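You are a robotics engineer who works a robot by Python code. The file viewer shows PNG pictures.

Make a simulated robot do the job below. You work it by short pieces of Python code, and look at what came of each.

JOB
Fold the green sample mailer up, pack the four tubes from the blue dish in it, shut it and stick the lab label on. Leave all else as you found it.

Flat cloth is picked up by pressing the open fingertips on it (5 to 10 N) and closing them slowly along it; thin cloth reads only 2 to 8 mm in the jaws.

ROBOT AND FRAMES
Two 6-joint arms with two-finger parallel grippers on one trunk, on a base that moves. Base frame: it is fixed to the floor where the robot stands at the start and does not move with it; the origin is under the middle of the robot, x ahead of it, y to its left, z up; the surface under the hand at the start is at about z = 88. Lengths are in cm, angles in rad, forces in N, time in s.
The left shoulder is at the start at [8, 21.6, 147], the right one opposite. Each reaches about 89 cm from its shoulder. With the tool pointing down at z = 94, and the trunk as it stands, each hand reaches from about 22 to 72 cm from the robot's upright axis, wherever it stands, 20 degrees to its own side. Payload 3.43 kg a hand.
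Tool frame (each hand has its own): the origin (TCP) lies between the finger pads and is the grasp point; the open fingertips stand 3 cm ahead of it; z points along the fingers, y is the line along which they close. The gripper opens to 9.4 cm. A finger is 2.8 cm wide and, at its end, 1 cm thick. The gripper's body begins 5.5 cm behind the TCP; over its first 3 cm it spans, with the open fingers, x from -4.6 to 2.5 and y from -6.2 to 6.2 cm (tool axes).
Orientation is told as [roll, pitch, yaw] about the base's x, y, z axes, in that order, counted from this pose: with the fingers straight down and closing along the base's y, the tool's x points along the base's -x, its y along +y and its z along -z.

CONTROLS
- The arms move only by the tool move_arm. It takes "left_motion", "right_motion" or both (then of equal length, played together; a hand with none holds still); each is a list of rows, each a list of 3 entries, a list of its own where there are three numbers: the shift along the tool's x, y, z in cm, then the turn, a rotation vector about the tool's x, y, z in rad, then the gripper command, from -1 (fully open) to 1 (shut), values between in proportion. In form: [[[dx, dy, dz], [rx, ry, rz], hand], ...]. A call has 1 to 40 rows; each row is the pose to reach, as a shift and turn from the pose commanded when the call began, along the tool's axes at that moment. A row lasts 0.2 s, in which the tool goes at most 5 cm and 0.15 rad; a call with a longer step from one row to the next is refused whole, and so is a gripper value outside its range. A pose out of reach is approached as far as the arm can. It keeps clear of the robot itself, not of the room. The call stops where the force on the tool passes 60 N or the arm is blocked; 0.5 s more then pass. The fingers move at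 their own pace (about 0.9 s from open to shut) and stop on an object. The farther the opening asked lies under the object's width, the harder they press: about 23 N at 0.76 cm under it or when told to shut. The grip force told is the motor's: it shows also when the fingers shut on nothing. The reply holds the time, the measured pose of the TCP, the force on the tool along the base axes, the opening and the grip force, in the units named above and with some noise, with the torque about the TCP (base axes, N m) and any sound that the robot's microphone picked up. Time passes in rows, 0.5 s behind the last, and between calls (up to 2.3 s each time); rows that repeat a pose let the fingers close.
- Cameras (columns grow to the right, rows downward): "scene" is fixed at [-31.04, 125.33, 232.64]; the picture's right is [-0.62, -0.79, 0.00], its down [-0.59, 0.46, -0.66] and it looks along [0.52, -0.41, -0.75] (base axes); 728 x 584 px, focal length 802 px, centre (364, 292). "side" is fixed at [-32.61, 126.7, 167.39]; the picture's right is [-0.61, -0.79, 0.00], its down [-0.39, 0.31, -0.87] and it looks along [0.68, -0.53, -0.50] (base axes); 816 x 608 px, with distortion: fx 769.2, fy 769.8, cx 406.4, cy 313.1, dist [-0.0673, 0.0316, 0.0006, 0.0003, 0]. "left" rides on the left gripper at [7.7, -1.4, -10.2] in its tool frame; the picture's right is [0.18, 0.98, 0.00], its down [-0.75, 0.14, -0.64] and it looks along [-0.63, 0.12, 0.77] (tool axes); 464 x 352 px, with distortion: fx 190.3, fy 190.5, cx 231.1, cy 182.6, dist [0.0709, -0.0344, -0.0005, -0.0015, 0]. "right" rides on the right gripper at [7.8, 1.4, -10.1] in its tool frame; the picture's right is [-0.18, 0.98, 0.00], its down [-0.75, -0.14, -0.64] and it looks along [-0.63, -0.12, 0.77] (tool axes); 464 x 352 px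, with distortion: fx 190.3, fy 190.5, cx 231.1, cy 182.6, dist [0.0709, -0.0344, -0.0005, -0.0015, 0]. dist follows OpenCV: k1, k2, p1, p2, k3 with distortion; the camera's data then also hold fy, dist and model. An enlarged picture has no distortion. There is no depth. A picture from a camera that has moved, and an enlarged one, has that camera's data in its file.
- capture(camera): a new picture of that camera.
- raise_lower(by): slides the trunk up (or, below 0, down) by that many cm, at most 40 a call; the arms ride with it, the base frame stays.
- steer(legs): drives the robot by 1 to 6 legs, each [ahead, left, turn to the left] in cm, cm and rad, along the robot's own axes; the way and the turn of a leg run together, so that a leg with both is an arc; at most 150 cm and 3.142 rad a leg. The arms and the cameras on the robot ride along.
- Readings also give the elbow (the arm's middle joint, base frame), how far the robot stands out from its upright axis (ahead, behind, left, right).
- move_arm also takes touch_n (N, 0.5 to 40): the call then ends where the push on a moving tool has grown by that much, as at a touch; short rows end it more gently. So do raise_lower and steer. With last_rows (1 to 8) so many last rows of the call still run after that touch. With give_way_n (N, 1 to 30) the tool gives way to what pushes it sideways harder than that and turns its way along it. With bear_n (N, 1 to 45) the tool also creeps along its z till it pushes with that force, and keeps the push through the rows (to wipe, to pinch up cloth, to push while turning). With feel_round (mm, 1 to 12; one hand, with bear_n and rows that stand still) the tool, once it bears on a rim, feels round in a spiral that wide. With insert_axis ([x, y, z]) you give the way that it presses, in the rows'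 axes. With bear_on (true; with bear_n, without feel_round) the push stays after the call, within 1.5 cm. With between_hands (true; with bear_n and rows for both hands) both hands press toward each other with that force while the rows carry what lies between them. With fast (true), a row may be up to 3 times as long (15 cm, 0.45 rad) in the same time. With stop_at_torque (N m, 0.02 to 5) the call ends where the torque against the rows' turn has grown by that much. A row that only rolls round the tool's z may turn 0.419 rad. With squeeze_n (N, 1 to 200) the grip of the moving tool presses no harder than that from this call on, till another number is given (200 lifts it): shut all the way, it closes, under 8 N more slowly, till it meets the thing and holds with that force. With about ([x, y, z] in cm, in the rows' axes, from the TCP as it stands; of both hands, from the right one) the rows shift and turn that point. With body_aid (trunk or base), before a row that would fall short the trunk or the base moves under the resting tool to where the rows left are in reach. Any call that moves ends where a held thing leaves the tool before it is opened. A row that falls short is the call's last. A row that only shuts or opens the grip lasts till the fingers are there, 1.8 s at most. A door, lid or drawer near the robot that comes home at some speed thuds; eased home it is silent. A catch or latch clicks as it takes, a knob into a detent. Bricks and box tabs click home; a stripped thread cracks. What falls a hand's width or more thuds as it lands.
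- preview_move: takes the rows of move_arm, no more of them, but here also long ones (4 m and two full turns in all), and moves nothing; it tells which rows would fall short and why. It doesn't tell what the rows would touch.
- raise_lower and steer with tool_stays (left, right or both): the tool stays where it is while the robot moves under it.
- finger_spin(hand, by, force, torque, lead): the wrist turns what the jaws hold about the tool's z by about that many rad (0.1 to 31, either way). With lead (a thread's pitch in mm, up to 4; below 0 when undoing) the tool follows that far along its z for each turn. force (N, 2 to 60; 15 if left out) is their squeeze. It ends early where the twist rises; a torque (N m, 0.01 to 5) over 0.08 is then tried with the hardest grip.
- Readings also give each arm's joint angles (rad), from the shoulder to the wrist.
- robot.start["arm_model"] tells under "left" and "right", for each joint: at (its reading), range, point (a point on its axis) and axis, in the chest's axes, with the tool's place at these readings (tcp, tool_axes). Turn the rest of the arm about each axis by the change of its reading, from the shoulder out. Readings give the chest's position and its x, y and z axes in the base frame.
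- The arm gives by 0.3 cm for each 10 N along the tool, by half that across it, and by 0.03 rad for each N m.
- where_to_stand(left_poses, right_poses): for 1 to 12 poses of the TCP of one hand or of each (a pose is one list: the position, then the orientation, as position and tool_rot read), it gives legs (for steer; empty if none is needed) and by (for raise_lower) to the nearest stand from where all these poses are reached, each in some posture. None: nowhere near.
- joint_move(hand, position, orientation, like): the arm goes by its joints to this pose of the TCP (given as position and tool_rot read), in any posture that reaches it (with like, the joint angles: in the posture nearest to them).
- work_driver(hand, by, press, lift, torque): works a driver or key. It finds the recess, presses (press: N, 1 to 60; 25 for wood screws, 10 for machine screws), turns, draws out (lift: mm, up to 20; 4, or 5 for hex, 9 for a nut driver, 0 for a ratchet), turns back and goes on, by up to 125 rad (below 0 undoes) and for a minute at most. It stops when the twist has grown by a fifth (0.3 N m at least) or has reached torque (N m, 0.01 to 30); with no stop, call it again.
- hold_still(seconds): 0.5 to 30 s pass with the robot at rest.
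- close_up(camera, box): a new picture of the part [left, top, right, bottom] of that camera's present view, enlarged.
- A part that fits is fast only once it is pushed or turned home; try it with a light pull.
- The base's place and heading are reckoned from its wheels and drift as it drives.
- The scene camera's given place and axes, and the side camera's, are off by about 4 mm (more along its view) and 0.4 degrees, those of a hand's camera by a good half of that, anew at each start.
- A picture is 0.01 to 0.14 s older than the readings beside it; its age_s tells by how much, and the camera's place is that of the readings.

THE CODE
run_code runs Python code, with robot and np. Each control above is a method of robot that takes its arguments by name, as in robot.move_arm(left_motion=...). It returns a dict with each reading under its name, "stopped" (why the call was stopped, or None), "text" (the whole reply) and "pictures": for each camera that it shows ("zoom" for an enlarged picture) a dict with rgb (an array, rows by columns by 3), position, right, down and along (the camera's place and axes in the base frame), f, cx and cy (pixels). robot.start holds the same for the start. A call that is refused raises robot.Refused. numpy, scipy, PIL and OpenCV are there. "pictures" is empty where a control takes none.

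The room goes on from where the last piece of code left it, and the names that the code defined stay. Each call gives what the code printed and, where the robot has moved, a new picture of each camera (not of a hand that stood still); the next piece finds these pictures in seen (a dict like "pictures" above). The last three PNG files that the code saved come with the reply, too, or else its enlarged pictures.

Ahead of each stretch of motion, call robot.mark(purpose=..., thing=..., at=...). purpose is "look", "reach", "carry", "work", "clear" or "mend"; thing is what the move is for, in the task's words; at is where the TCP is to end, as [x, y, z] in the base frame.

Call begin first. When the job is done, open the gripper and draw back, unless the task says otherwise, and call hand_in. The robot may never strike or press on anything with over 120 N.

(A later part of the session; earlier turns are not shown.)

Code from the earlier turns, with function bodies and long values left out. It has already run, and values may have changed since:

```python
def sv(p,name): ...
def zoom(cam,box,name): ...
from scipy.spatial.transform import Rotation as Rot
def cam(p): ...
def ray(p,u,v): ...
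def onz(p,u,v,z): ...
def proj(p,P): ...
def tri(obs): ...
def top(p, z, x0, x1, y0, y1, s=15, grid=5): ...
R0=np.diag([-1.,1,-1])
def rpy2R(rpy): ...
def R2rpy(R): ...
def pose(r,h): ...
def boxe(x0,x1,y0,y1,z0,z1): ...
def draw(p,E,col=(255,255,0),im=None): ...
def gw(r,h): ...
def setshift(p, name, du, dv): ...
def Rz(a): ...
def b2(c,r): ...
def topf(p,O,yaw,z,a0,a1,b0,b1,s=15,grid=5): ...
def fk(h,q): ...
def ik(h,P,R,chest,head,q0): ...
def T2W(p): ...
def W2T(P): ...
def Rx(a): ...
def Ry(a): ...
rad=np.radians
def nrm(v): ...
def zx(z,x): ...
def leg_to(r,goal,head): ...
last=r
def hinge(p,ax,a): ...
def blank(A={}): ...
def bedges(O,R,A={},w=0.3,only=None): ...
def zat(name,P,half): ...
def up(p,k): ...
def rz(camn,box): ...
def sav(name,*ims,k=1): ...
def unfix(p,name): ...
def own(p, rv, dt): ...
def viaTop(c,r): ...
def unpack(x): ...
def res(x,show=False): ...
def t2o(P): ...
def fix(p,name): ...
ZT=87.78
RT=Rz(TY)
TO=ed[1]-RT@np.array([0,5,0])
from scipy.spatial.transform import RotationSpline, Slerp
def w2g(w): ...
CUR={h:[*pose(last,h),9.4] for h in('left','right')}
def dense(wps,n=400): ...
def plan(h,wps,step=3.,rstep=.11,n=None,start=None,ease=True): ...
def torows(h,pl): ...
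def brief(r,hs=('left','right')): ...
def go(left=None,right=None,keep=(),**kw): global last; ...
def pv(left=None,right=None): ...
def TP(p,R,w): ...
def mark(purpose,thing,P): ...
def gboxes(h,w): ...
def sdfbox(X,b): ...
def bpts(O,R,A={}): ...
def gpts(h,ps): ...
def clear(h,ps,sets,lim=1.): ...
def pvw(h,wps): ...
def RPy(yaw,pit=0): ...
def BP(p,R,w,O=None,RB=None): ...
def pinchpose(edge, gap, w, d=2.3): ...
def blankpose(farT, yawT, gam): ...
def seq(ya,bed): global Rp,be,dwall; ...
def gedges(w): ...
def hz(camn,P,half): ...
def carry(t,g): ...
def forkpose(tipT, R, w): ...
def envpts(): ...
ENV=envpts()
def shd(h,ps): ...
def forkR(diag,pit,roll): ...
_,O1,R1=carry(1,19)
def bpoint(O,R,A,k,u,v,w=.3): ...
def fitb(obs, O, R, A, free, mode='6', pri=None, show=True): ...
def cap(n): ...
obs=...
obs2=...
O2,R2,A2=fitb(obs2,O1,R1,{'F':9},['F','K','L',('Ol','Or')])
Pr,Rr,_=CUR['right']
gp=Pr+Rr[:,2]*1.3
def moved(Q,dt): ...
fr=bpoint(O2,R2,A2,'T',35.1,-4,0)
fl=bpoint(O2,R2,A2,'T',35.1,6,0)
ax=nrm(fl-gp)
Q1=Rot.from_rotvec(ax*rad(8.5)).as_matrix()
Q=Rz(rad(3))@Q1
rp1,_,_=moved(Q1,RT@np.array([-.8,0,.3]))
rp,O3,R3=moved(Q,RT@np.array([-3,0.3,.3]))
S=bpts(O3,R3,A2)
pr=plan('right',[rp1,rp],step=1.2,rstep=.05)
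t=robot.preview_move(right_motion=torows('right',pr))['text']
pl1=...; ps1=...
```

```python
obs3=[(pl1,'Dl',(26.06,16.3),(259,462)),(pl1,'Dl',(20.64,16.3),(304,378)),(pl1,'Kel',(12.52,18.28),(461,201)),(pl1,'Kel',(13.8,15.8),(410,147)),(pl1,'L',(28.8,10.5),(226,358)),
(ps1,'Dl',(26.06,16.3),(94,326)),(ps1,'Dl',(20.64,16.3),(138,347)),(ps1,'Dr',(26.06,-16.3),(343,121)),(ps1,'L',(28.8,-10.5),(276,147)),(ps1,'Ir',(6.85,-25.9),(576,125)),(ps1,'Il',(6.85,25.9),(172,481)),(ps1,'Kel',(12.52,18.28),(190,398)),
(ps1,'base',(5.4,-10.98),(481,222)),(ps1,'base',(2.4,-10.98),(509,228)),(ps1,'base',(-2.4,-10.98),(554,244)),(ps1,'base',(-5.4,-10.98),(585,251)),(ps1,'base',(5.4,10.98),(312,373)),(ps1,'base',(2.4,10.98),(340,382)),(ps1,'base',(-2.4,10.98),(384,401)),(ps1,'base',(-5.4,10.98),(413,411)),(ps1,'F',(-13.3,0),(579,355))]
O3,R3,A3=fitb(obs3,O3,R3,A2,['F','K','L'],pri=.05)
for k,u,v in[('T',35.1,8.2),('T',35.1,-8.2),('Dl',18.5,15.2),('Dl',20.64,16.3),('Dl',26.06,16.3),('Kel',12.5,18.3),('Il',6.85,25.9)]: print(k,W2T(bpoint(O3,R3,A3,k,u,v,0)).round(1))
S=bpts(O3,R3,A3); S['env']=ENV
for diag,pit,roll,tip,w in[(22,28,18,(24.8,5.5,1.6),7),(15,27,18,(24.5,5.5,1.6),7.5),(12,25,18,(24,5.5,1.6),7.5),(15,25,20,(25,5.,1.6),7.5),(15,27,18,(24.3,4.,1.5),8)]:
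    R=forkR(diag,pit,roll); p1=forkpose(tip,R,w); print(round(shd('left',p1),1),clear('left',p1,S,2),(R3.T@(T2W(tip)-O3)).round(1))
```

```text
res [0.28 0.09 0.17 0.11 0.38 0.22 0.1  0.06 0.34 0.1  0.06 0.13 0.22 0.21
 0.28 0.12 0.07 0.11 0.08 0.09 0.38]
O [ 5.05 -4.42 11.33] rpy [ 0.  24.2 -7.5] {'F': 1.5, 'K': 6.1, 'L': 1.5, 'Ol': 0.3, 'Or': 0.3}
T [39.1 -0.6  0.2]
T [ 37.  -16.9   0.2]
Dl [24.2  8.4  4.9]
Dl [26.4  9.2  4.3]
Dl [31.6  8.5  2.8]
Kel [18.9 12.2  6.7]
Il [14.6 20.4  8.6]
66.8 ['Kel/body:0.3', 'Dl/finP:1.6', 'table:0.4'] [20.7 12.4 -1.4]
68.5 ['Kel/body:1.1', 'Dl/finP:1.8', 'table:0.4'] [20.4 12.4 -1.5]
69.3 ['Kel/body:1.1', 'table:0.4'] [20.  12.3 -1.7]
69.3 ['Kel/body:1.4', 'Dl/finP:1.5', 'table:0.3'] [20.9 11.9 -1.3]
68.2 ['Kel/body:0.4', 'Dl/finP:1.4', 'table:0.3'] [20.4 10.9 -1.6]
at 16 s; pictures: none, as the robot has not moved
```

```python
RF=forkR(18,28,18); tipF=np.array([24.9,5.6,1.9]); p1=forkpose(tipF,RF,7.5)
pl=plan('left',[forkpose([24.2,11,2.0],RF,7.5),p1],step=2.)
for p in pl: print(round(shd('left',p),1),clear('left',p,S,1.5))
t=robot.preview_move(left_motion=torows('left',pl))['text']; print(t)
if t.startswith('every'):
    mark('reach','lid of the green sample mailer',p1[0]); r=go(left=pl,touch_n=5)
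    ps1=zat('scene',O3+R3@np.array([16,8,0]),90); sav('b.png',draw(ps1,bedges(O3,R3,A3),(255,0,0)))
    sav('a.png',up(cap('left'),2))
```

```text
66.4 []
67.0 ['table:1.2']
67.5 ['table:0.9']
67.7 ['table:0.8']
67.7 ['table:0.7']
67.7 ['table:0.7']
67.7 ['Kel/body:1.2', 'table:0.7']
67.7 ['Kel/body:0.9', 'Dl/finP:1.3', 'table:0.7']
every row is in reach
left err 0.19 0.003
stopped: None
left T [25.62  7.05  6.43] z [ 0.27 -0.84 -0.47] F [ 0.1  0.4 -0.2] M [-0.01  0.01  0.  ] w 7.54 g 0.1 q [0.119, 0.628, 0.0, 0.539, 1.18, -1.211, 0.035]
right T [ -9.39 -13.47  17.87] z [ 0.79  0.48 -0.39] F [-1.   0.3  0. ] M [-0.06 -0.    0.05] w 0.67 g 12.7 q [-0.161, -0.843, 0.0, 2.325, 0.859, -0.496, -2.166]
  > left joints allow a turn about the tool's z of: [2.967, -2.967]
at 21 s; pictures: scene, left, side, b.png, a.png
```

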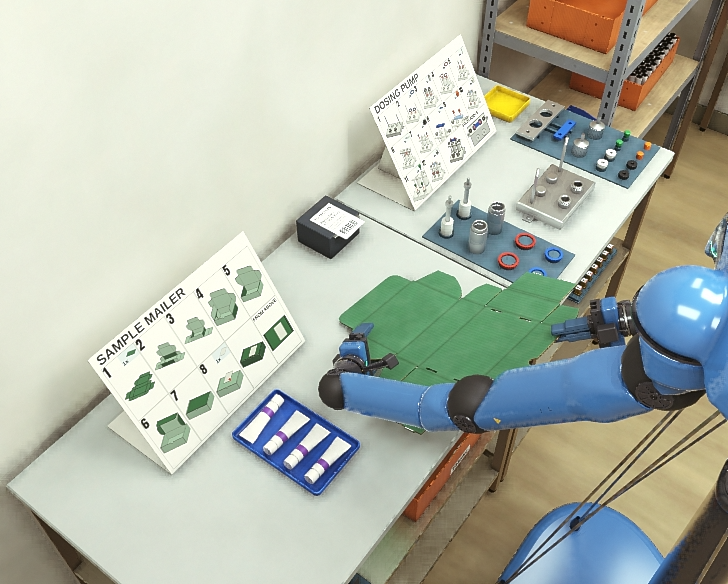

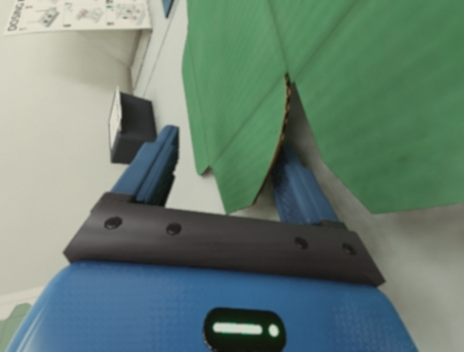

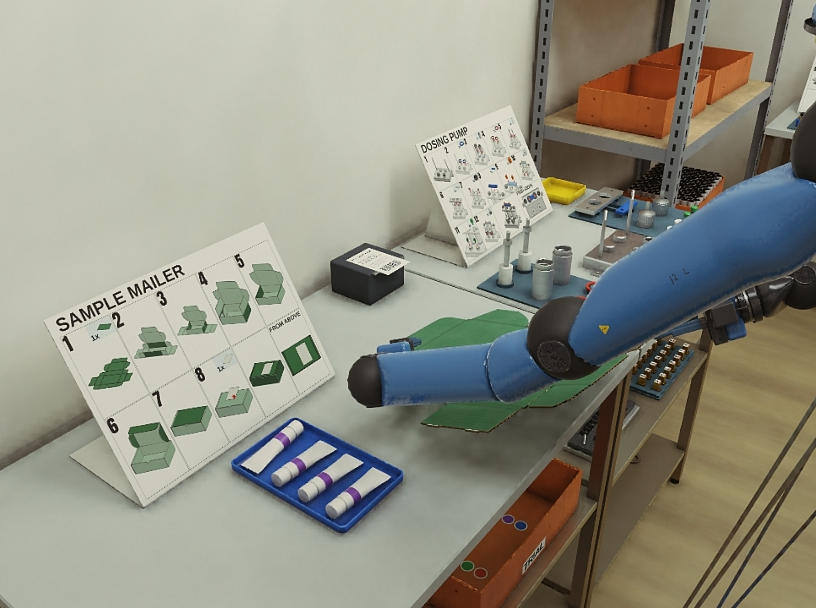

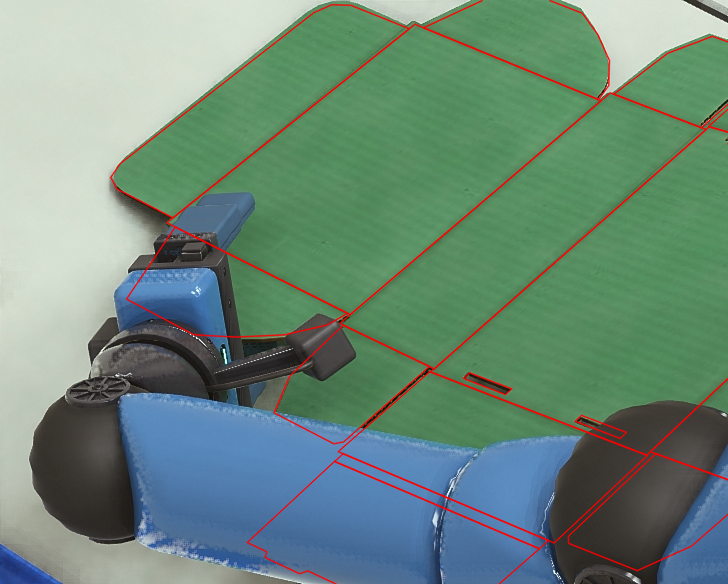

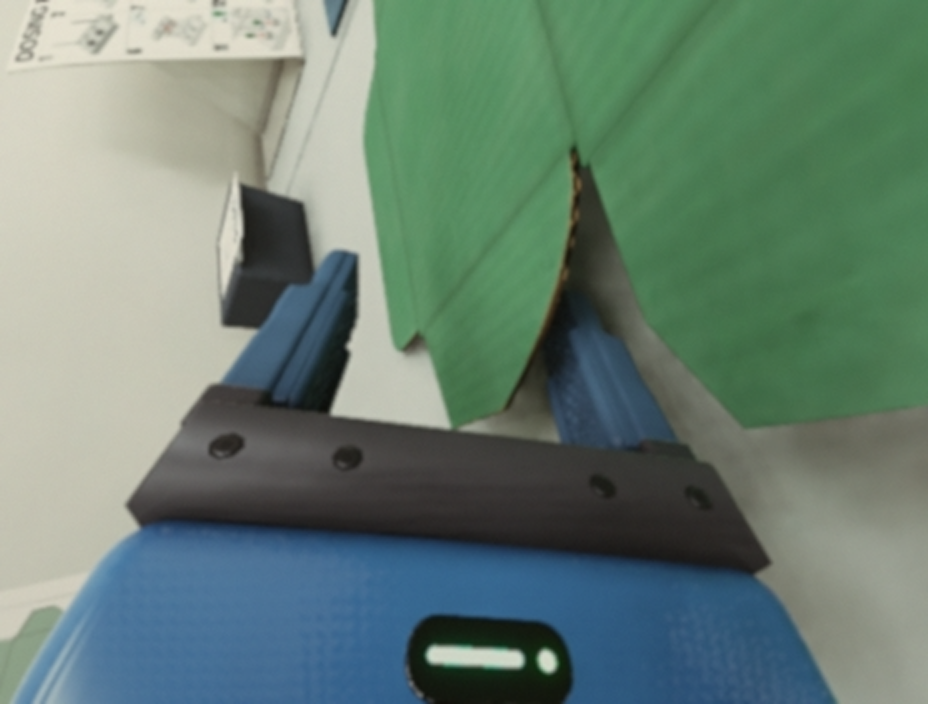

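```python
def H4(P,R): T=np.eye(4); T[:3,:3]=R; T[:3,3]=P; return T
TF=H4(O3,R3)@blank(A3)['F'][0]; rel=np.linalg.inv(TF)@H4(*CUR['right'][:2])
OB=T2W([4.9,-3,0.05]); RB=RT.copy()
Tend=H4(OB,RB)@blank({'F':25})['F'][0]@rel; Pe,Re=Tend[:3,3],Tend[:3,:3]; Pr,Rr,_=CUR['right']
sl=Slerp([0,1],Rot.from_matrix([Rr,Re]))
def mixp(th,tz): 
    P=Pr+(Pe-Pr)*th; P[2]=Pr[2]+(Pe[2]-Pr[2])*tz; return (P,sl(th).as_matrix(),0)
pr=plan('right',[mixp(.05,.25),mixp(.85,.65),(Pe,Re,0)],n=14)
RF1=forkR(20,27,0); tip1=np.array([25.4,9.4,1.8])
pl=plan('left',[forkpose([25,5.8,2.5],forkR(18,28,13),7.5),forkpose([25.3,8.8,2.3],forkR(20,27,5),7.5),forkpose(tip1,RF1,7.5)],n=14)
S=bpts(OB,RB,{'F':25,'K':16}); S['env']=ENV
print(W2T(Pe),[round(shd('left',p),1) for p in pl],clear('left',pl[-1],S,2))
t=robot.preview_move(left_motion=torows('left',pl),right_motion=torows('right',pr))['text']; print(t)
if t.startswith('every'):
    mark('carry','green sample mailer',Pe); r=go(left=pl,right=pr,keep=('right',))
    ps1=zat('scene',OB+RB@np.array([9,0,0]),140); sav('b.png',draw(ps1,bedges(OB,RB,{'F':25,'K':16}),(255,0,0)))
    ps2=zat('side',OB+RB@np.array([5,0,0]),170); sav('c.png',draw(ps2,bedges(OB,RB,{'F':25,'K':16}),(255,0,0)))
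```

```text
[ -9.17249629 -13.94639139   3.37858184] [np.float64(67.6), np.float64(67.4), np.float64(67.2), np.float64(67.1), np.float64(67.0), np.float64(67.0), np.float64(67.0), np.float64(67.0), np.float64(67.0), np.float64(67.0), np.float64(67.0), np.float64(67.1), np.float64(67.2), np.float64(67.2)] ['Dl/finP:-0.4', 'table:0.9']
every row is in reach
left err 0.36 0.005
right err 0.28 0.007
stopped: None
left T [24.96 10.64  6.6 ] z [ 0.3  -0.84 -0.45] F [ 0.5  0.6 -0.8] M [ 0.06 -0.02  0.04] w 7.57 g 0.7 q [0.188, 0.583, 0.0, 0.614, 1.178, -1.258, -0.264]
right T [ -9.2  -13.74   3.57] z [ 0.73  0.58 -0.37] F [-0.9 -0.3  1. ] M [ 0.08 -0.35 -0.16] w 0.71 g 14.1 q [0.161, -0.646, 0.0, 1.78, 1.457, -0.773, -3.03]
  > left joints allow a turn about the tool's z of: [2.618, -3.142]
  > right joints allow a turn about the tool's z of: [5.934, 0.0]
at 24 s; pictures: scene, right, left, side, b.png, c.png
```

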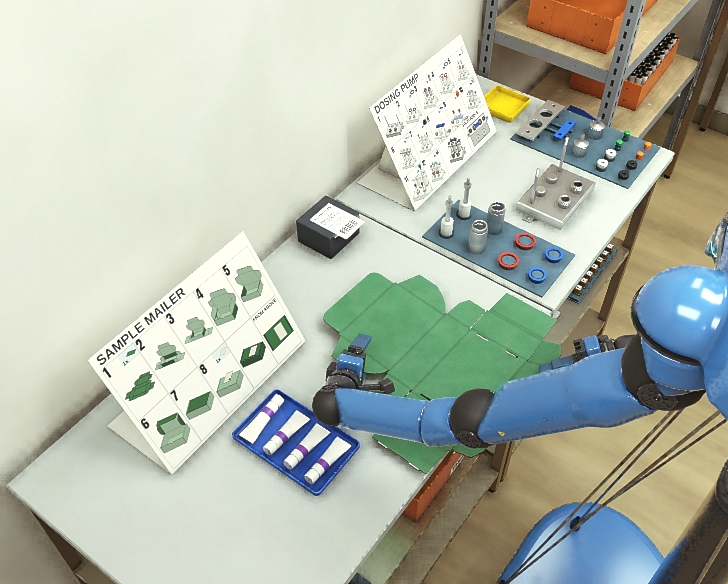

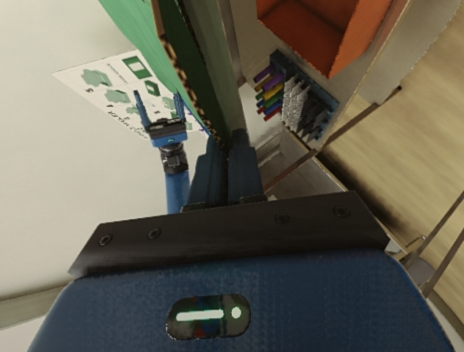

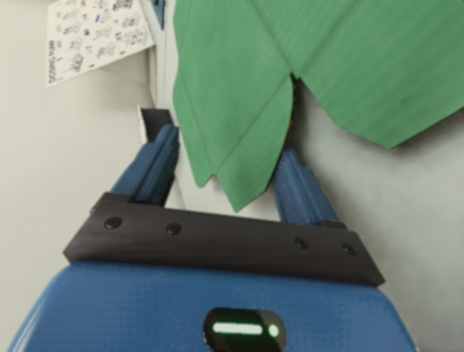

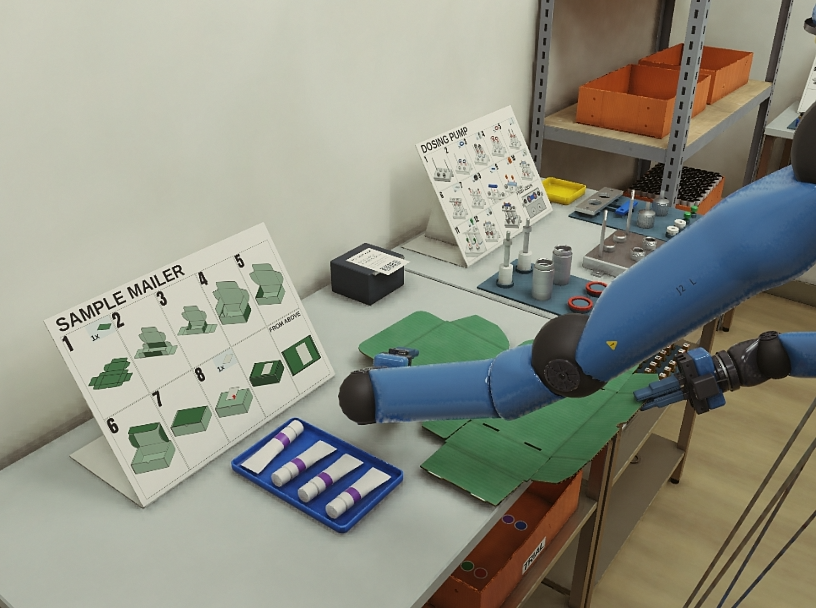

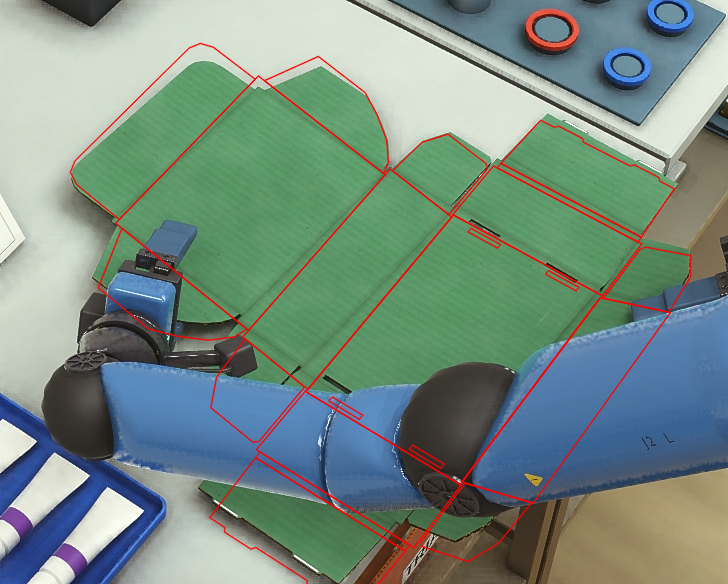

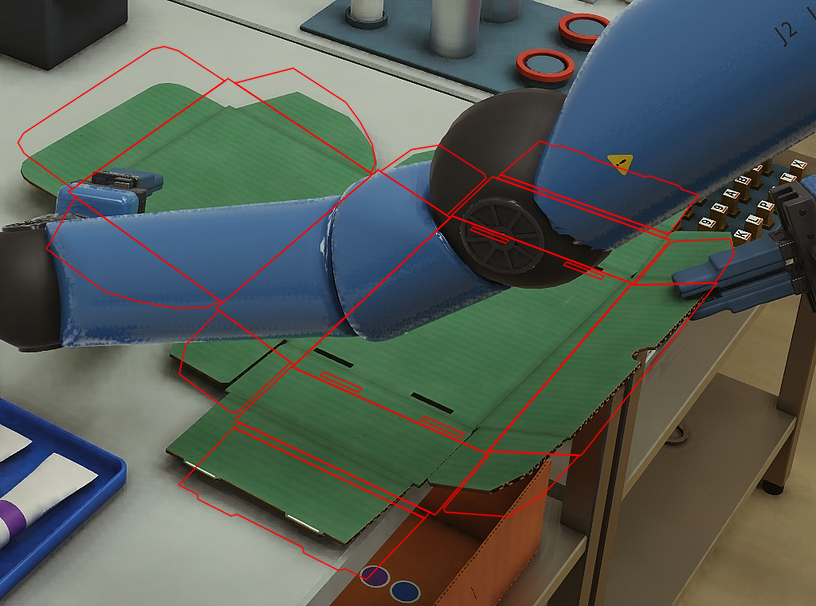

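```python
obs4=[(ps1,'Dr',(26.06,-16.3),(321,68)),(ps1,'L',(28.8,-10.5),(259,88)),(ps1,'Dl',(26.06,16.3),(93,278)),(ps1,'Ker',(12.52,-18.28),(451,133)),(ps1,'Ir',(6.85,-25.9),(547,114)),(ps1,'Ir',(-6.85,-25.9),(678,186)),(ps1,'base',(5.4,-10.98),(471,221)),(ps1,'base',(2.4,-10.98),(499,236)),(ps1,'base',(-2.4,-10.98),(546,264)),(ps1,'base',(-5.4,-10.98),(576,281)),(ps1,'Il',(6.85,25.9),(198,485)),(ps1,'base',(5.4,10.98),(325,376)),
(ps2,'Dr',(26.06,-16.3),(296,92)),(ps2,'L',(28.8,-10.5),(228,106)),(ps2,'Il',(6.85,25.9),(166,451)),(ps2,'Il',(-6.85,25.9),(344,541)),(ps2,'base',(5.4,10.98),(316,349)),(ps2,'base',(2.4,10.98),(352,365)),(ps2,'base',(-2.4,10.98),(413,394)),(ps2,'base',(-5.4,10.98),(452,411)),(ps2,'Kel',(12.52,18.28),(170,355)),(ps2,'F',(-13.3,0),(634,356))]
O4,R4,A4=fitb(obs4,OB,RB,{'F':15,'K':8},['F','K','L',('Ol','Or')],pri=.01)
for k,u,v in[('T',35.1,8.2),('T',35.1,-8.2),('Dl',20.64,16.3),('Il',6.85,25.9),('Il',-6.85,25.9),('Ir',6.85,-25.9),('Ir',-6.85,-25.9),('F',-14.25,11),('F',-14.25,-11)]: print(k,W2T(bpoint(O4,R4,A4,k,u,v,0)).round(1))
sav('a.png',draw(ps2,bedges(O4,R4,A4),(255,0,0)))
```

```text
res [0.13 0.17 0.09 0.04 0.19 0.05 0.12 0.11 0.12 0.11 0.1  0.07 0.2  0.06
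 0.29 0.1  0.1  0.1  0.09 0.1  0.05 0.  ]
O [ 5.73 -3.83  0.55] rpy [ 1.9  0.8 -2.3] {'F': 18.5, 'K': 4.2, 'L': 2.3, 'Ol': 0.4, 'Or': 0.4}
T [41.   2.9  3.2]
T [ 40.4 -13.5   2.6]
Dl [27.  11.6  2. ]
Il [13.6 21.8  1.4]
Il [-0.1 22.3  1.6]
Ir [ 11.5 -30.   -0.3]
Ir [ -2.2 -29.4  -0.1]
F [-7.7  7.6  3.3]
F [ -8.6 -14.3   2.5]
at 24 s; pictures: a.png
```

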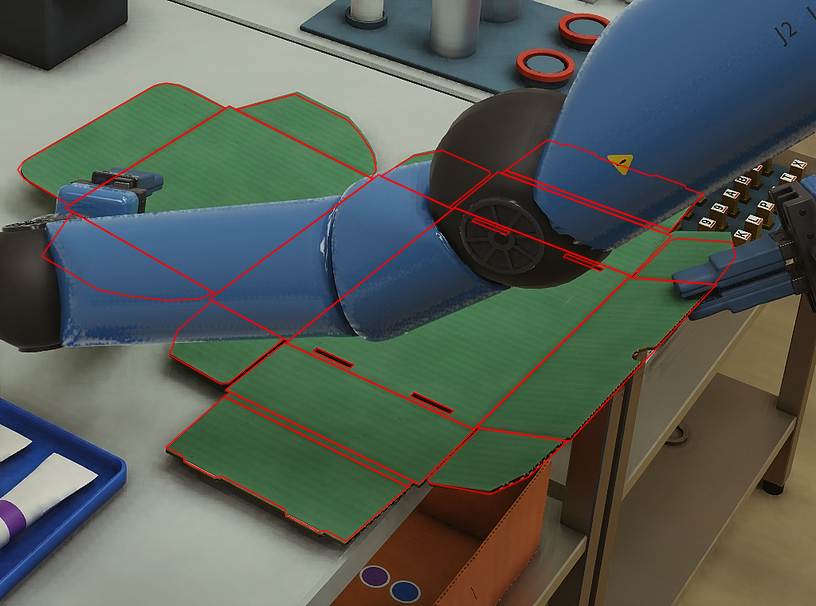

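```python
Pr,Rr,_=CUR['right']; P1=Pr+RT@np.array([-1.2,-1.1,-.5])
pa_=plan('right',[(P1,Rr,0)],step=.7)
pb_=plan('right',[(P1,Rr,2.6)],start=pa_[-1],ease=False)*2
def holdpose(O,R,u,v,tilt,h=0.,w=9.4,yaw=0):
    Rh=Rz(rad(yaw))@Ry(-rad(tilt))@R0
    c=np.array([u,v,.3+h])-Rh@np.array([1.35*np.sign(tilt),0,3])
    return (O+R@c,R@Rh,w)
OB=T2W([4.7,-4.4,0]); RB=RT.copy()
ph=holdpose(OB,RB,1.5,-.5,45,2.2)
P2=P1-Rr[:,2]*3.6-RT@np.array([.3,0,0])
mid=Slerp([0,1],Rot.from_matrix([Rr,ph[1]]))
pc_=plan('right',[(P2,Rr,3),(P2+RT@np.array([.5,0,6]),mid(.25).as_matrix(),5),(T2W([-4,-9,11]),mid(.7).as_matrix(),8),ph],start=pb_[-1],rstep=.13)
S=bpts(OB+[0,0,.5],RB,{'F':12,'K':5})
for p in pc_: print(W2T(p[0]).round(1),clear('right',p,S,1.5))
pv(right=pa_+pb_+pc_)
```

```text
[-11.5 -15.9   3.1] ['F/tipM:0.8', 'Fer/tipM:0.8']
[-13.3 -17.1   4.5] []
[-13.2 -17.1   7. ] []
[-13.  -17.1   8.7] []
[-12.9 -17.1  10. ] []
[-12.5 -17.   10.4] []
[-11.7 -16.2  10.6] []
[-10.4 -14.9  10.7] []
[ -8.9 -13.3  10.8] []
[ -7.1 -11.6  10.9] []
[ -5.3 -10.   11. ] []
[-3.4 -8.6 11. ] []
[-1.5 -7.5 10.4] []
[ 0.6 -6.5  9.2] []
[ 2.7 -5.6  7.6] []
[ 4.3 -5.1  6.2] []
[ 5.  -4.9  5.6] []
23 rows: right hand would fall short: row 2, 3, 4, 5, 6, 7, 8, 9, 10, 11, 12, 13, 14, 15, 16, 17, 18, 19, 20 (row 2: joint 6 at its end (1 is at the shoulder); short by 0.7 cm and 0.0 rad; another posture of the arm reaches the last pose; with body_aid the robot looks for a place from which the rows are in reach)
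at 24 s; pictures: scene, side
```

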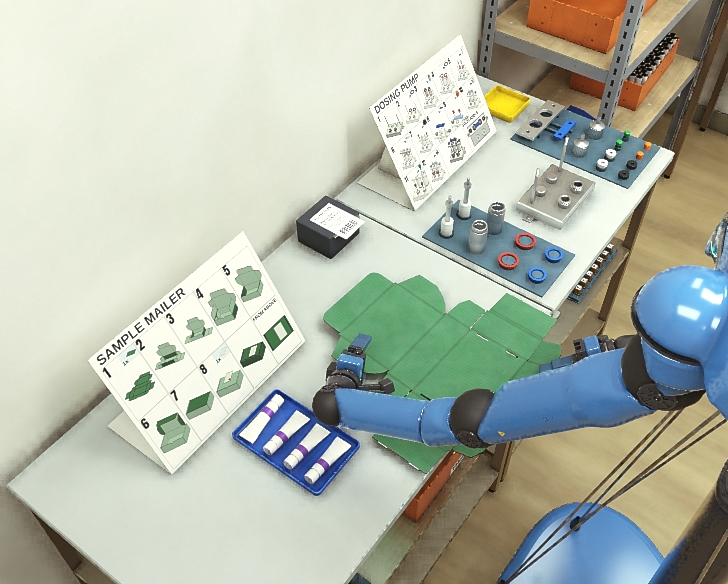

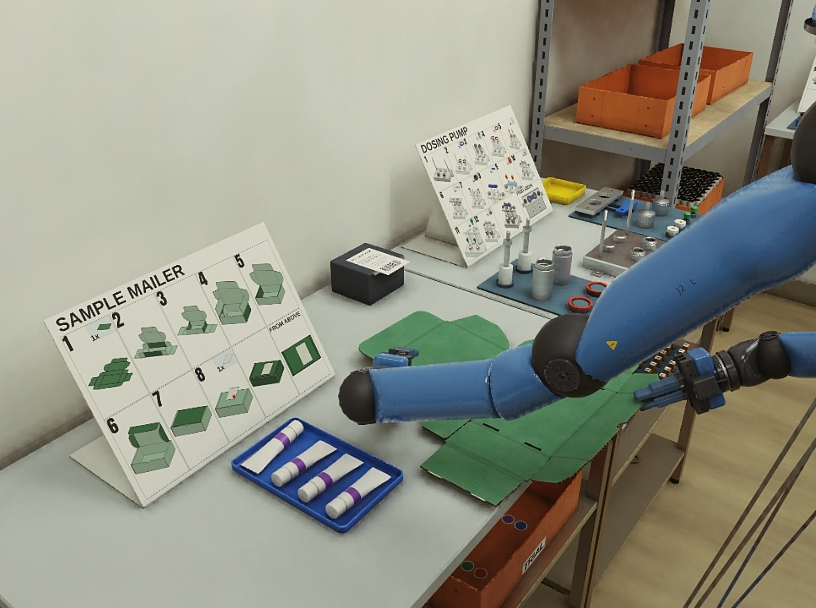

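```python
def track(h,pl,q0=None,show=True):
    q=np.array(last[h+'_joint angles'] if q0 is None else q0); ch=np.array(last['chest position']); hd=last['robot x, y, heading'][2]; out=[]
    for P,R,w in pl:
        q,e,pts=ik(h,P,R,ch,hd,q); out.append((q,e,pts))
        if show: print(W2T(P).round(1),q.round(2),round(e,2),'elbow',W2T(pts[3]).round(0))
    return out
def about(ps,Q,c,dt=np.zeros(3),w=None): return (c+dt+Q@(ps[0]-c),Q@ps[1],ps[2] if w is None else w)
c0=Pr+Rr[:,2]*1.3
for name,Q in[('none',np.eye(3)),('pitch+4',RT@Ry(rad(4))@RT.T),('yaw-4',Rz(rad(-4))),('roll+4',Rot.from_rotvec(Rr[:,2]*rad(4)).as_matrix())]:
    print(name); track('right',[about(CUR['right'],Q,c0,RT@np.array([-1.2,-.8,-.3]))])
```

```text
none
[-10.4 -14.7   3.1] [ 0.28 -0.66  0.    1.8   1.38 -0.88 -3.  ] 0.69 elbow [-51. -19.  28.]
pitch+4
[-10.3 -14.7   3.1] [ 0.3  -0.66  0.    1.81  1.32 -0.91 -2.94] 0.0 elbow [-51. -18.  28.]
yaw-4
[-10.4 -14.7   3.1] [ 0.17 -0.69  0.    1.8   1.45 -0.72 -3.  ] 0.59 elbow [-52. -21.  29.]
roll+4
[-10.4 -14.7   3.1] [ 0.32 -0.66  0.    1.77  1.41 -0.91 -3.  ] 0.05 elbow [-51. -18.  28.]
at 24 s; pictures: none, as the robot has not moved
```

```python
e1=about(CUR['right'],RT@Ry(rad(5))@RT.T,c0,RT@np.array([-1.1,-.9,-.1]))
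pa_=plan('right',[e1],step=.7)
pb_=[(e1[0],e1[1],3.2)]*2
mid=Slerp([0,1],Rot.from_matrix([e1[1],ph[1]]))
P2=e1[0]-e1[1][:,2]*3.4
pc_=plan('right',[(P2,mid(.14).as_matrix(),3.6),(P2+RT@np.array([1.5,1,5]),mid(.42).as_matrix(),5),(T2W([-4,-9,10.5]),mid(.78).as_matrix(),8),ph],start=pb_[-1],rstep=.13)
for p in pc_[:6]: print(W2T(p[0]).round(1),clear('right',p,S,1.5))
_=track('right',pa_+pc_[::2])
t=robot.preview_move(right_motion=torows('right',pa_+pb_+pc_))['text']; print(t)
if t.startswith('every'):
    mark('carry','green sample mailer',e1[0]); r=go(right=pa_+pb_,keep=('right',))
    mark('reach','base of the green sample mailer',ph[0]); r=go(right=pc_)
    ps1=zat('scene',OB+RB@np.array([9,0,0]),140); sav('b.png',draw(ps1,bedges(OB,RB,{'F':10,'K':6}),(255,0,0)))
    ps2=zat('side',OB+RB@np.array([5,0,0]),170); sav('c.png',draw(ps2,bedges(OB,RB,{'F':10,'K':6}),(255,0,0)))
```

```text
[-11.1 -15.6   3.7] ['F/tipP:1.0', 'Fer/tipP:1.3']
[-12.4 -16.7   4.5] []
[-12.5 -16.8   5.6] []
[-12.2 -16.6   7.2] []
[-11.8 -16.3   8.8] []
[-11.2 -15.9   9.8] []
[ -9.4 -14.1   3.4] [ 0.21 -0.64  0.    1.78  1.41 -0.82 -3.  ] 0.0 elbow [-51. -20.  28.]
[ -9.8 -14.5   3.4] [ 0.25 -0.65  0.    1.8   1.35 -0.86 -2.95] 0.0 elbow [-51. -19.  28.]
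[-10.1 -14.7   3.4] [ 0.28 -0.66  0.    1.82  1.31 -0.9  -2.91] 0.0 elbow [-51. -19.  28.]
[-10.2 -14.8   3.4] [ 0.3  -0.66  0.    1.83  1.29 -0.91 -2.9 ] 0.0 elbow [-51. -18.  28.]
[-11.1 -15.6   3.7] [ 0.39 -0.69  0.    1.85  1.29 -0.97 -2.89] 0.0 elbow [-51. -16.  29.]
[-12.5 -16.8   5.6] [ 0.49 -0.78  0.    1.94  1.28 -0.95 -2.7 ] 0.0 elbow [-52. -13.  31.]
[-11.8 -16.3   8.8] [-0.05 -0.84  0.    2.08  1.11 -0.39 -2.04] 0.0 elbow [-57. -25.  32.]
[-10.4 -15.2  10. ] [-0.57 -0.82  0.    2.14 -0.63 -0.35  0.12] 0.0 elbow [-52. -37.  32.]
[ -7.8 -12.5  10.4] [-0.8  -0.68  0.    2.15 -0.77 -0.71  0.54] 0.0 elbow [-46. -38.  29.]
[-4.2 -9.1 10.5] [-0.84 -0.5   0.    2.1  -0.68 -0.94  0.66] 0.0 elbow [-42. -35.  26.]
[ 0.4 -6.5  9. ] [-0.78 -0.31  0.    1.97 -0.61 -1.05  0.76] 0.0 elbow [-38. -29.  24.]
[ 4.3 -5.1  6.2] [-0.72 -0.18  0.    1.79 -0.57 -1.04  0.84] 0.0 elbow [-34. -26.  23.]
right hand would fall short: row 4, 5, 6, 7, 8, 9, 10, 12, 13, 14, 15 (row 4: the arm would meet the robot's body; short by 0.4 cm and 0.017 rad; another posture of the arm reaches the last pose; with body_aid the robot looks for a place from which the rows are in reach)
at 24 s; pictures: scene, side
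```

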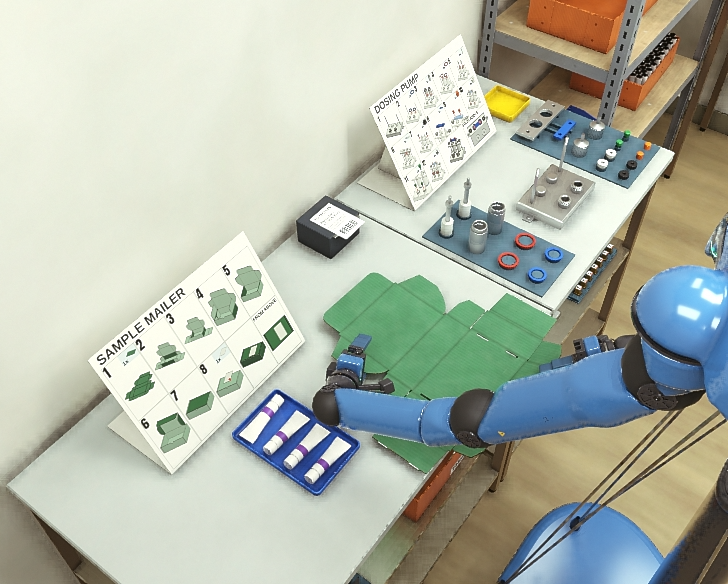

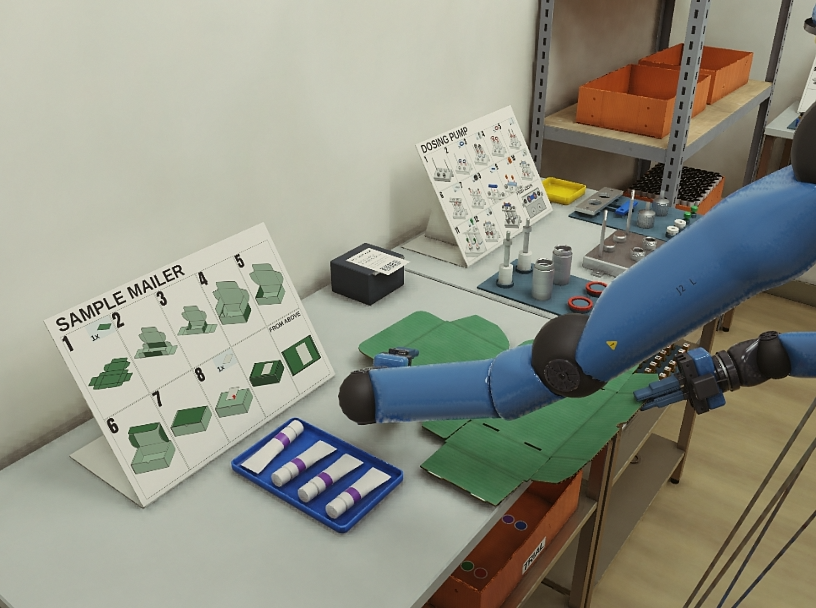

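```python
def tipp(tipT,R,w): return TP(np.array(tipT)-R[:,2]*3,R,w)
tip0=W2T(Pr+Rr[:,2]*3); RrT=RT.T@Rr; print(tip0)
e1=tipp(tip0+[-1.0,-.3,-.3],Rz(rad(-2))@Ry(rad(5))@RrT,0)
pa_=plan('right',[e1],step=.7); pb_=[(e1[0],e1[1],3.4)]*2
Ra=Rz(rad(-9))@Ry(rad(17))@RrT
mid=Slerp([0,1],Rot.from_matrix([Ra,RT.T@ph[1]]))
pc_=plan('right',[tipp(tip0+[-3.9,-1.,-.3],Ra,3.6),tipp(tip0+[-3.2,0,4.5],mid(.3).as_matrix(),5),TP([-3,-8,10],mid(.75).as_matrix(),8),ph],start=pb_[-1],rstep=.13)
for p in pc_[:7]: print(W2T(p[0]).round(1),clear('right',p,S,1.5))
_=track('right',pa_+pc_[:8]+pc_[8::2])
t=robot.preview_move(right_motion=torows('right',pa_+pb_+pc_))['text']; print(t)
if t.startswith('every'):
    mark('carry','green sample mailer',e1[0]); r=go(right=pa_+pb_,keep=('right',))
    mark('reach','base of the green sample mailer',ph[0]); r=go(right=pc_)
    ps1=zat('scene',OB+RB@np.array([9,0,0]),140); sav('b.png',draw(ps1,bedges(OB,RB,{'F':10,'K':6}),(255,0,0)))
    ps2=zat('side',OB+RB@np.array([5,0,0]),170); sav('c.png',draw(ps2,bedges(OB,RB,{'F':10,'K':6}),(255,0,0)))
```

```text
[ -7.00877856 -12.20665298   2.24208028]
[-11.  -14.4   3.3] ['F/tipM:0.9']
[-12.5 -14.6   3.5] ['F/tipM:0.4', 'Fer/tipM:1.1']
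[-12.9 -14.6   4.1] ['F/tipM:0.8', 'Fer/tipM:1.2']
[-12.8 -14.3   5.6] []
[-12.6 -13.8   7.2] []
[-12.5 -13.3   8.4] []
[-11.9 -12.6   8.9] []
[ -9.5 -14.    3.3] [ 0.18 -0.65  0.    1.79  1.41 -0.79 -2.97] 0.0 elbow [-51. -21.  28.]
[ -9.8 -14.1   3.3] [ 0.18 -0.66  0.    1.81  1.37 -0.78 -2.92] 0.0 elbow [-51. -21.  28.]
[-10.1 -14.2   3.3] [ 0.17 -0.67  0.    1.83  1.33 -0.77 -2.86] 0.0 elbow [-52. -21.  29.]
[-11.  -14.4   3.3] [ 0.16 -0.7   0.    1.87  1.26 -0.75 -2.75] 0.0 elbow [-53. -21.  29.]
[-12.5 -14.6   3.5] [ 0.1  -0.75  0.    1.94  1.11 -0.7  -2.51] 0.0 elbow [-54. -22.  30.]
[-12.9 -14.6   4.1] [-0.02 -0.77  0.    1.98  0.99 -0.59 -2.23] 0.0 elbow [-55. -24.  31.]
[-12.8 -14.3   5.6] [-0.22 -0.8   0.    2.04  0.75 -0.42 -1.77] 0.0 elbow [-55. -29.  31.]
[-12.6 -13.8   7.2] [-0.46 -0.82  0.    2.1   0.12 -0.32 -0.92] 0.0 elbow [-54. -35.  32.]
[-12.5 -13.3   8.4] [-0.7  -0.82  0.    2.13 -0.52 -0.42 -0.07] 0.0 elbow [-51. -39.  32.]
[-11.9 -12.6   8.9] [-0.85 -0.79  0.    2.14 -0.72 -0.57  0.29] 0.0 elbow [-48. -41.  31.]
[-10.6 -11.7   9.3] [-0.88 -0.73  0.    2.15 -0.73 -0.68  0.42] 0.0 elbow [-46. -41.  30.]
[ -8.8 -10.7   9.6] [-0.87 -0.66  0.    2.14 -0.7  -0.77  0.47] 0.0 elbow [-45. -39.  28.]
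[-4.2 -8.6 10. ] [-0.82 -0.5   0.    2.1  -0.62 -0.93  0.55] 0.0 elbow [-42. -34.  26.]
[ 0.5 -6.5  9. ] [-0.77 -0.32  0.    1.98 -0.58 -1.03  0.7 ] 0.0 elbow [-38. -29.  24.]
[ 4.3 -5.1  6.2] [-0.72 -0.18  0.    1.8  -0.56 -1.03  0.83] 0.0 elbow [-34. -26.  23.]
every row is in reach
right err 0.18 0.005
stopped: None
left T [24.98 10.65  6.6 ] z [ 0.3  -0.84 -0.45] F [-0.7 -0.2  0.2] M [0.07 0.01 0.02] w 7.58 g 0.0 q [0.188, 0.585, 0.0, 0.609, 1.18, -1.258, -0.265]
right T [-10.27 -14.07   3.23] z [ 0.7   0.56 -0.44] F [ 0.9 -0.6  0. ] M [-0.   -0.01  0.  ] w 3.46 g 0.0 q [0.155, -0.675, 0.0, 1.831, 1.328, -0.757, -2.85]
  > right joints allow a turn about the tool's z of: [5.76, -0.175]
right err 0.35 0.004
stopped: None
left T [24.98 10.63  6.56] z [ 0.3  -0.84 -0.45] F [-0.  -0.5  0. ] M [-0.   -0.01 -0.01] w 7.58 g 0.1 q [0.188, 0.586, 0.0, 0.604, 1.18, -1.257, -0.267]
right T [ 4.82 -4.7   5.77] z [ 0.7  -0.   -0.71] F [-0.2 -0.1 -0.5] M [ 0.04 -0.01  0.01] w 9.4 g 0.0 q [-0.724, -0.155, 0.0, 1.761, -0.565, -1.04, 0.86]
  > right joints allow a turn about the tool's z of: [2.094, -3.84]
at 30 s; pictures: scene, right, side, b.png, c.png
```

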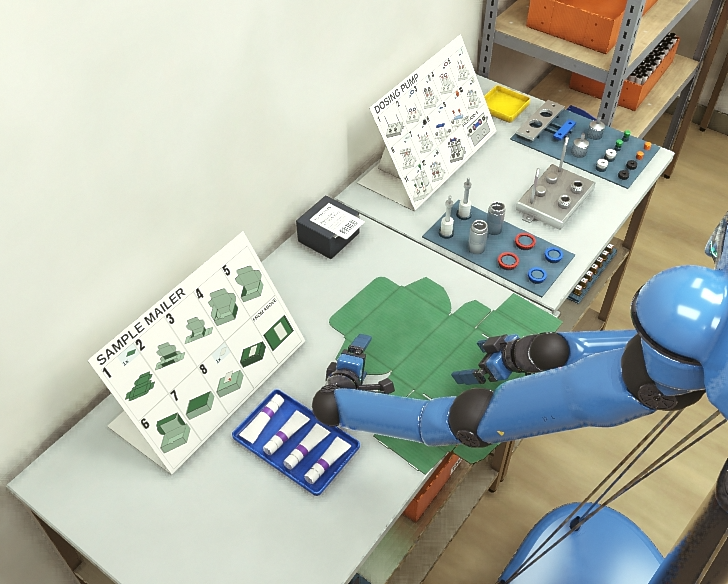

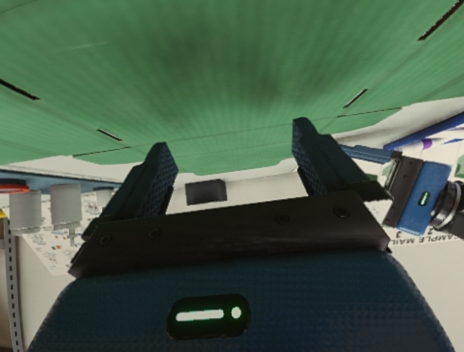

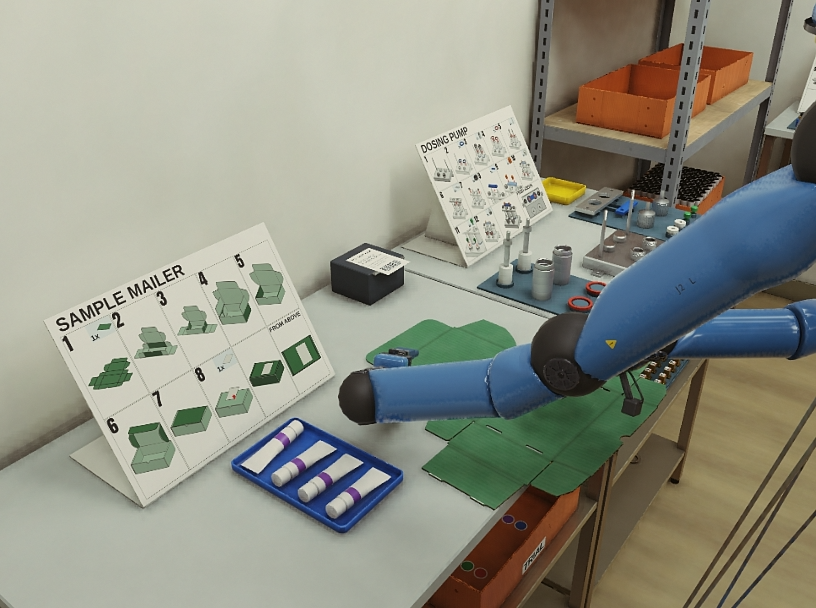

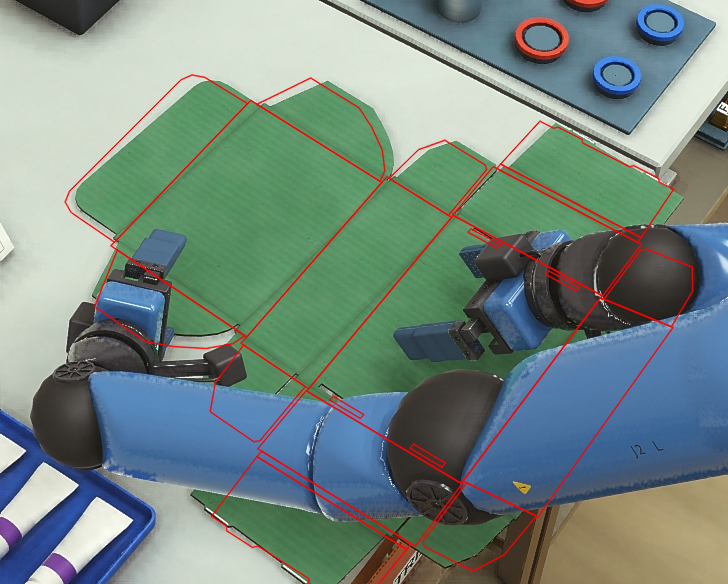

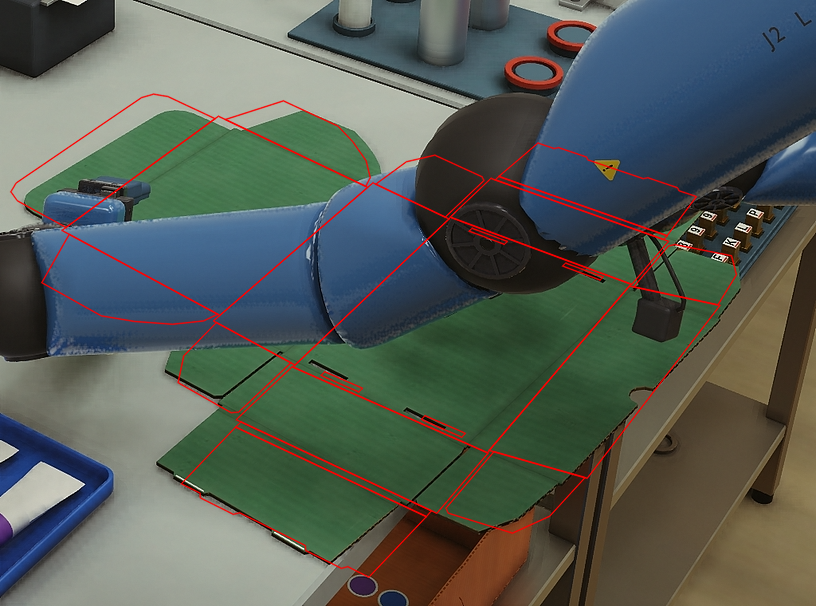

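```python
pl1=up(fix(rz('left',[130,40,390,237]),'left'),2); sav('a.png',draw(pl1,gw(last,'left')))
obs5=[(ps1,'Dr',(26.06,-16.3),(328,81)),(ps1,'Dl',(26.06,16.3),(92,292)),(ps1,'Ker',(12.52,-18.28),(457,141)),(ps1,'Ir',(6.85,-25.9),(555,123)),(ps1,'Ir',(-6.85,-25.9),(684,197)),(ps1,'Il',(6.85,25.9),(191,493)),(ps1,'base',(5.4,10.98),(320,386)),
(ps2,'Dr',(26.06,-16.3),(302,110)),(ps2,'Il',(6.85,25.9),(157,463)),(ps2,'Il',(-6.85,25.9),(331,560)),(ps2,'base',(5.4,10.98),(311,362)),(ps2,'base',(2.4,10.98),(346,378)),(ps2,'base',(-2.4,10.98),(407,409)),(ps2,'base',(-5.4,10.98),(446,427)),(ps2,'Kel',(12.52,18.28),(164,368)),(ps2,'F',(-13.3,0),(630,392))]
O5,R5,A5=fitb(obs5,OB,RB,{'F':5,'K':3},['F','K'],pri=.01)
sav('b.png',draw(pl1,bedges(O5,R5,A5,only=['Dl','Kel','L','T','Il','K']),(255,0,0)))
```

```text
res [0.15 0.12 0.06 0.09 0.09 0.09 0.14 0.12 0.07 0.01 0.06 0.08 0.15 0.18
 0.08 0.09]
O [ 5.22 -4.52  0.1 ] rpy [ 0.   0.6 -4.2] {'F': 2.7, 'K': 1.4}
at 30 s; pictures: a.png, b.png
```

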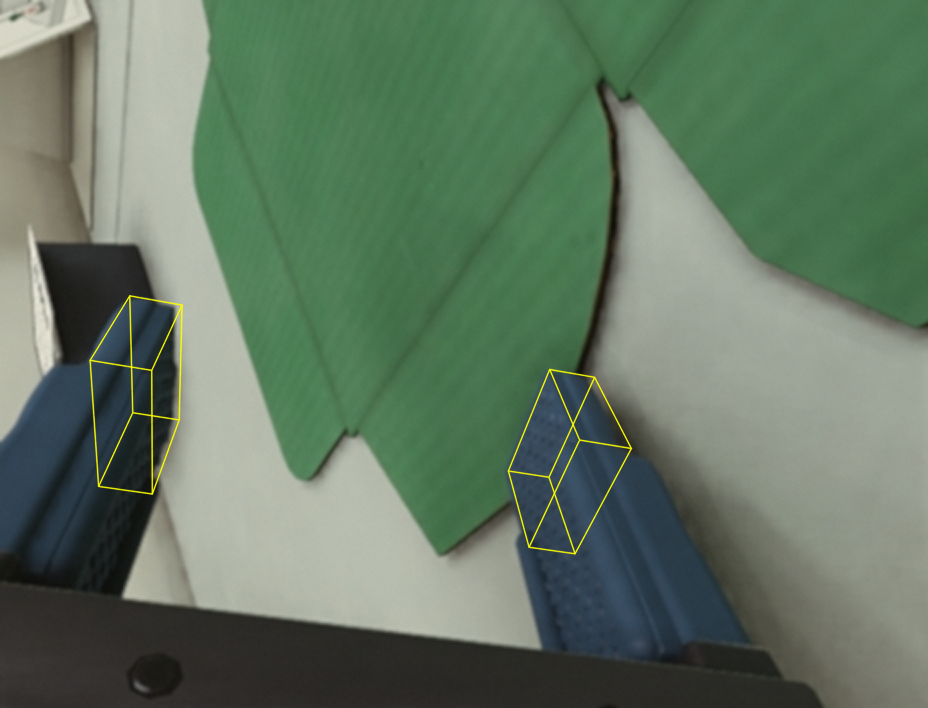

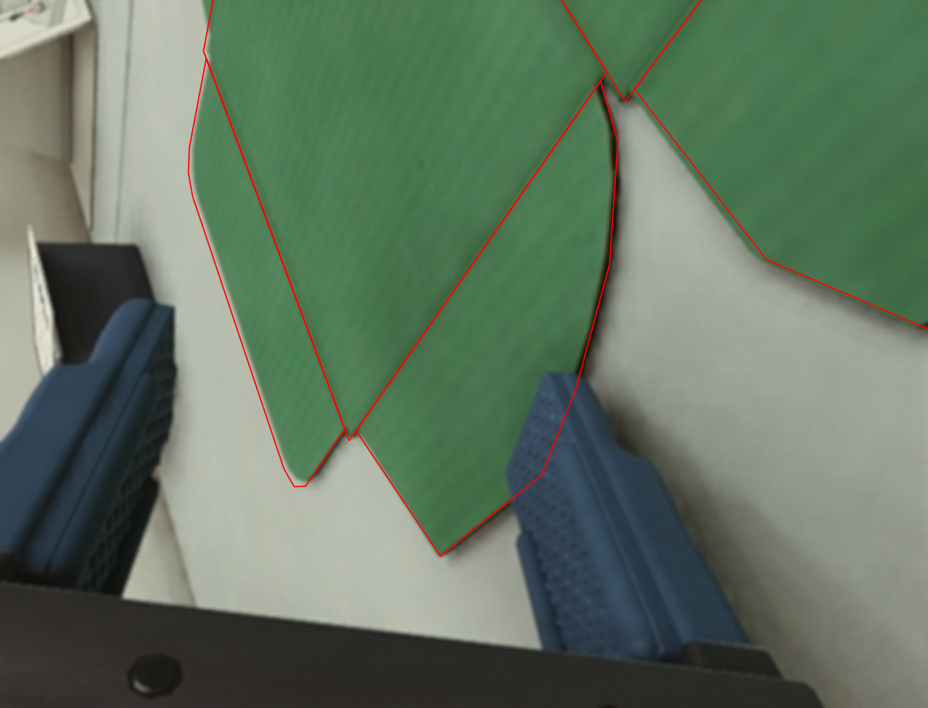

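```python
OB=O5.copy(); OB[2]=ZT; RB=RT@Rz(rad(-4.2))
def tipped(g):
    Q=RT@Ry(-rad(g))@RT.T; return TO+Q@(OB-TO),Q@RB
Ot,Rt=tipped(12); S=bpts(Ot,Rt,{'K':-2,'F':-1}); S['env']=ENV
print([W2T(bpoint(Ot,Rt,{'K':-2},'Dl',u,v,0)).round(1) for u,v in[(18.5,15.2),(20.64,16.3),(20.6,10.5)]])
for diag,pit,roll,tip,w in[(20,27,0,(25.4,4.6,1.6),7.5),(24,24,0,(25.4,4.6,1.6),7.5),(26,22,0,(25.4,4.6,1.8),8),(28,22,-3,(25.8,4.6,1.8),8),(28,20,0,(25.8,4.6,2),8.5)]:
    p1=forkpose(tip,forkR(diag,pit,roll),w); print(round(shd('left',p1),1),clear('left',p1,S,2))
for tilt in(45,35,25):
    a=holdpose(TO,RT,-6,-6,tilt,1.2); b=holdpose(TO,RT,-5.85,-6,tilt,-1.6)
    print(tilt,pvw('right',[a,b]))
```

```text
[array([24.3,  9.3,  4.8]), array([26.5, 10.2,  5.2]), array([26. ,  4.4,  5.1])]
66.9 ['Kel/body:0.9', 'Dl/finP:0.6', 'table:0.7']
66.4 ['Kel/body:0.2', 'Dl/finP:0.8', 'table:0.7']
66.0 ['Kel/body:-0.0', 'Dl/finP:0.8', 'table:0.9']
65.7 ['Kel/body:0.1', 'Dl/finP:0.8', 'table:0.8']
65.9 ['Kel/body:0.1', 'Dl/finP:0.7', 'table:1.1']
45 every row is in reach
35 every row is in reach
25 every row is in reach
at 30 s; pictures: scene, side
```

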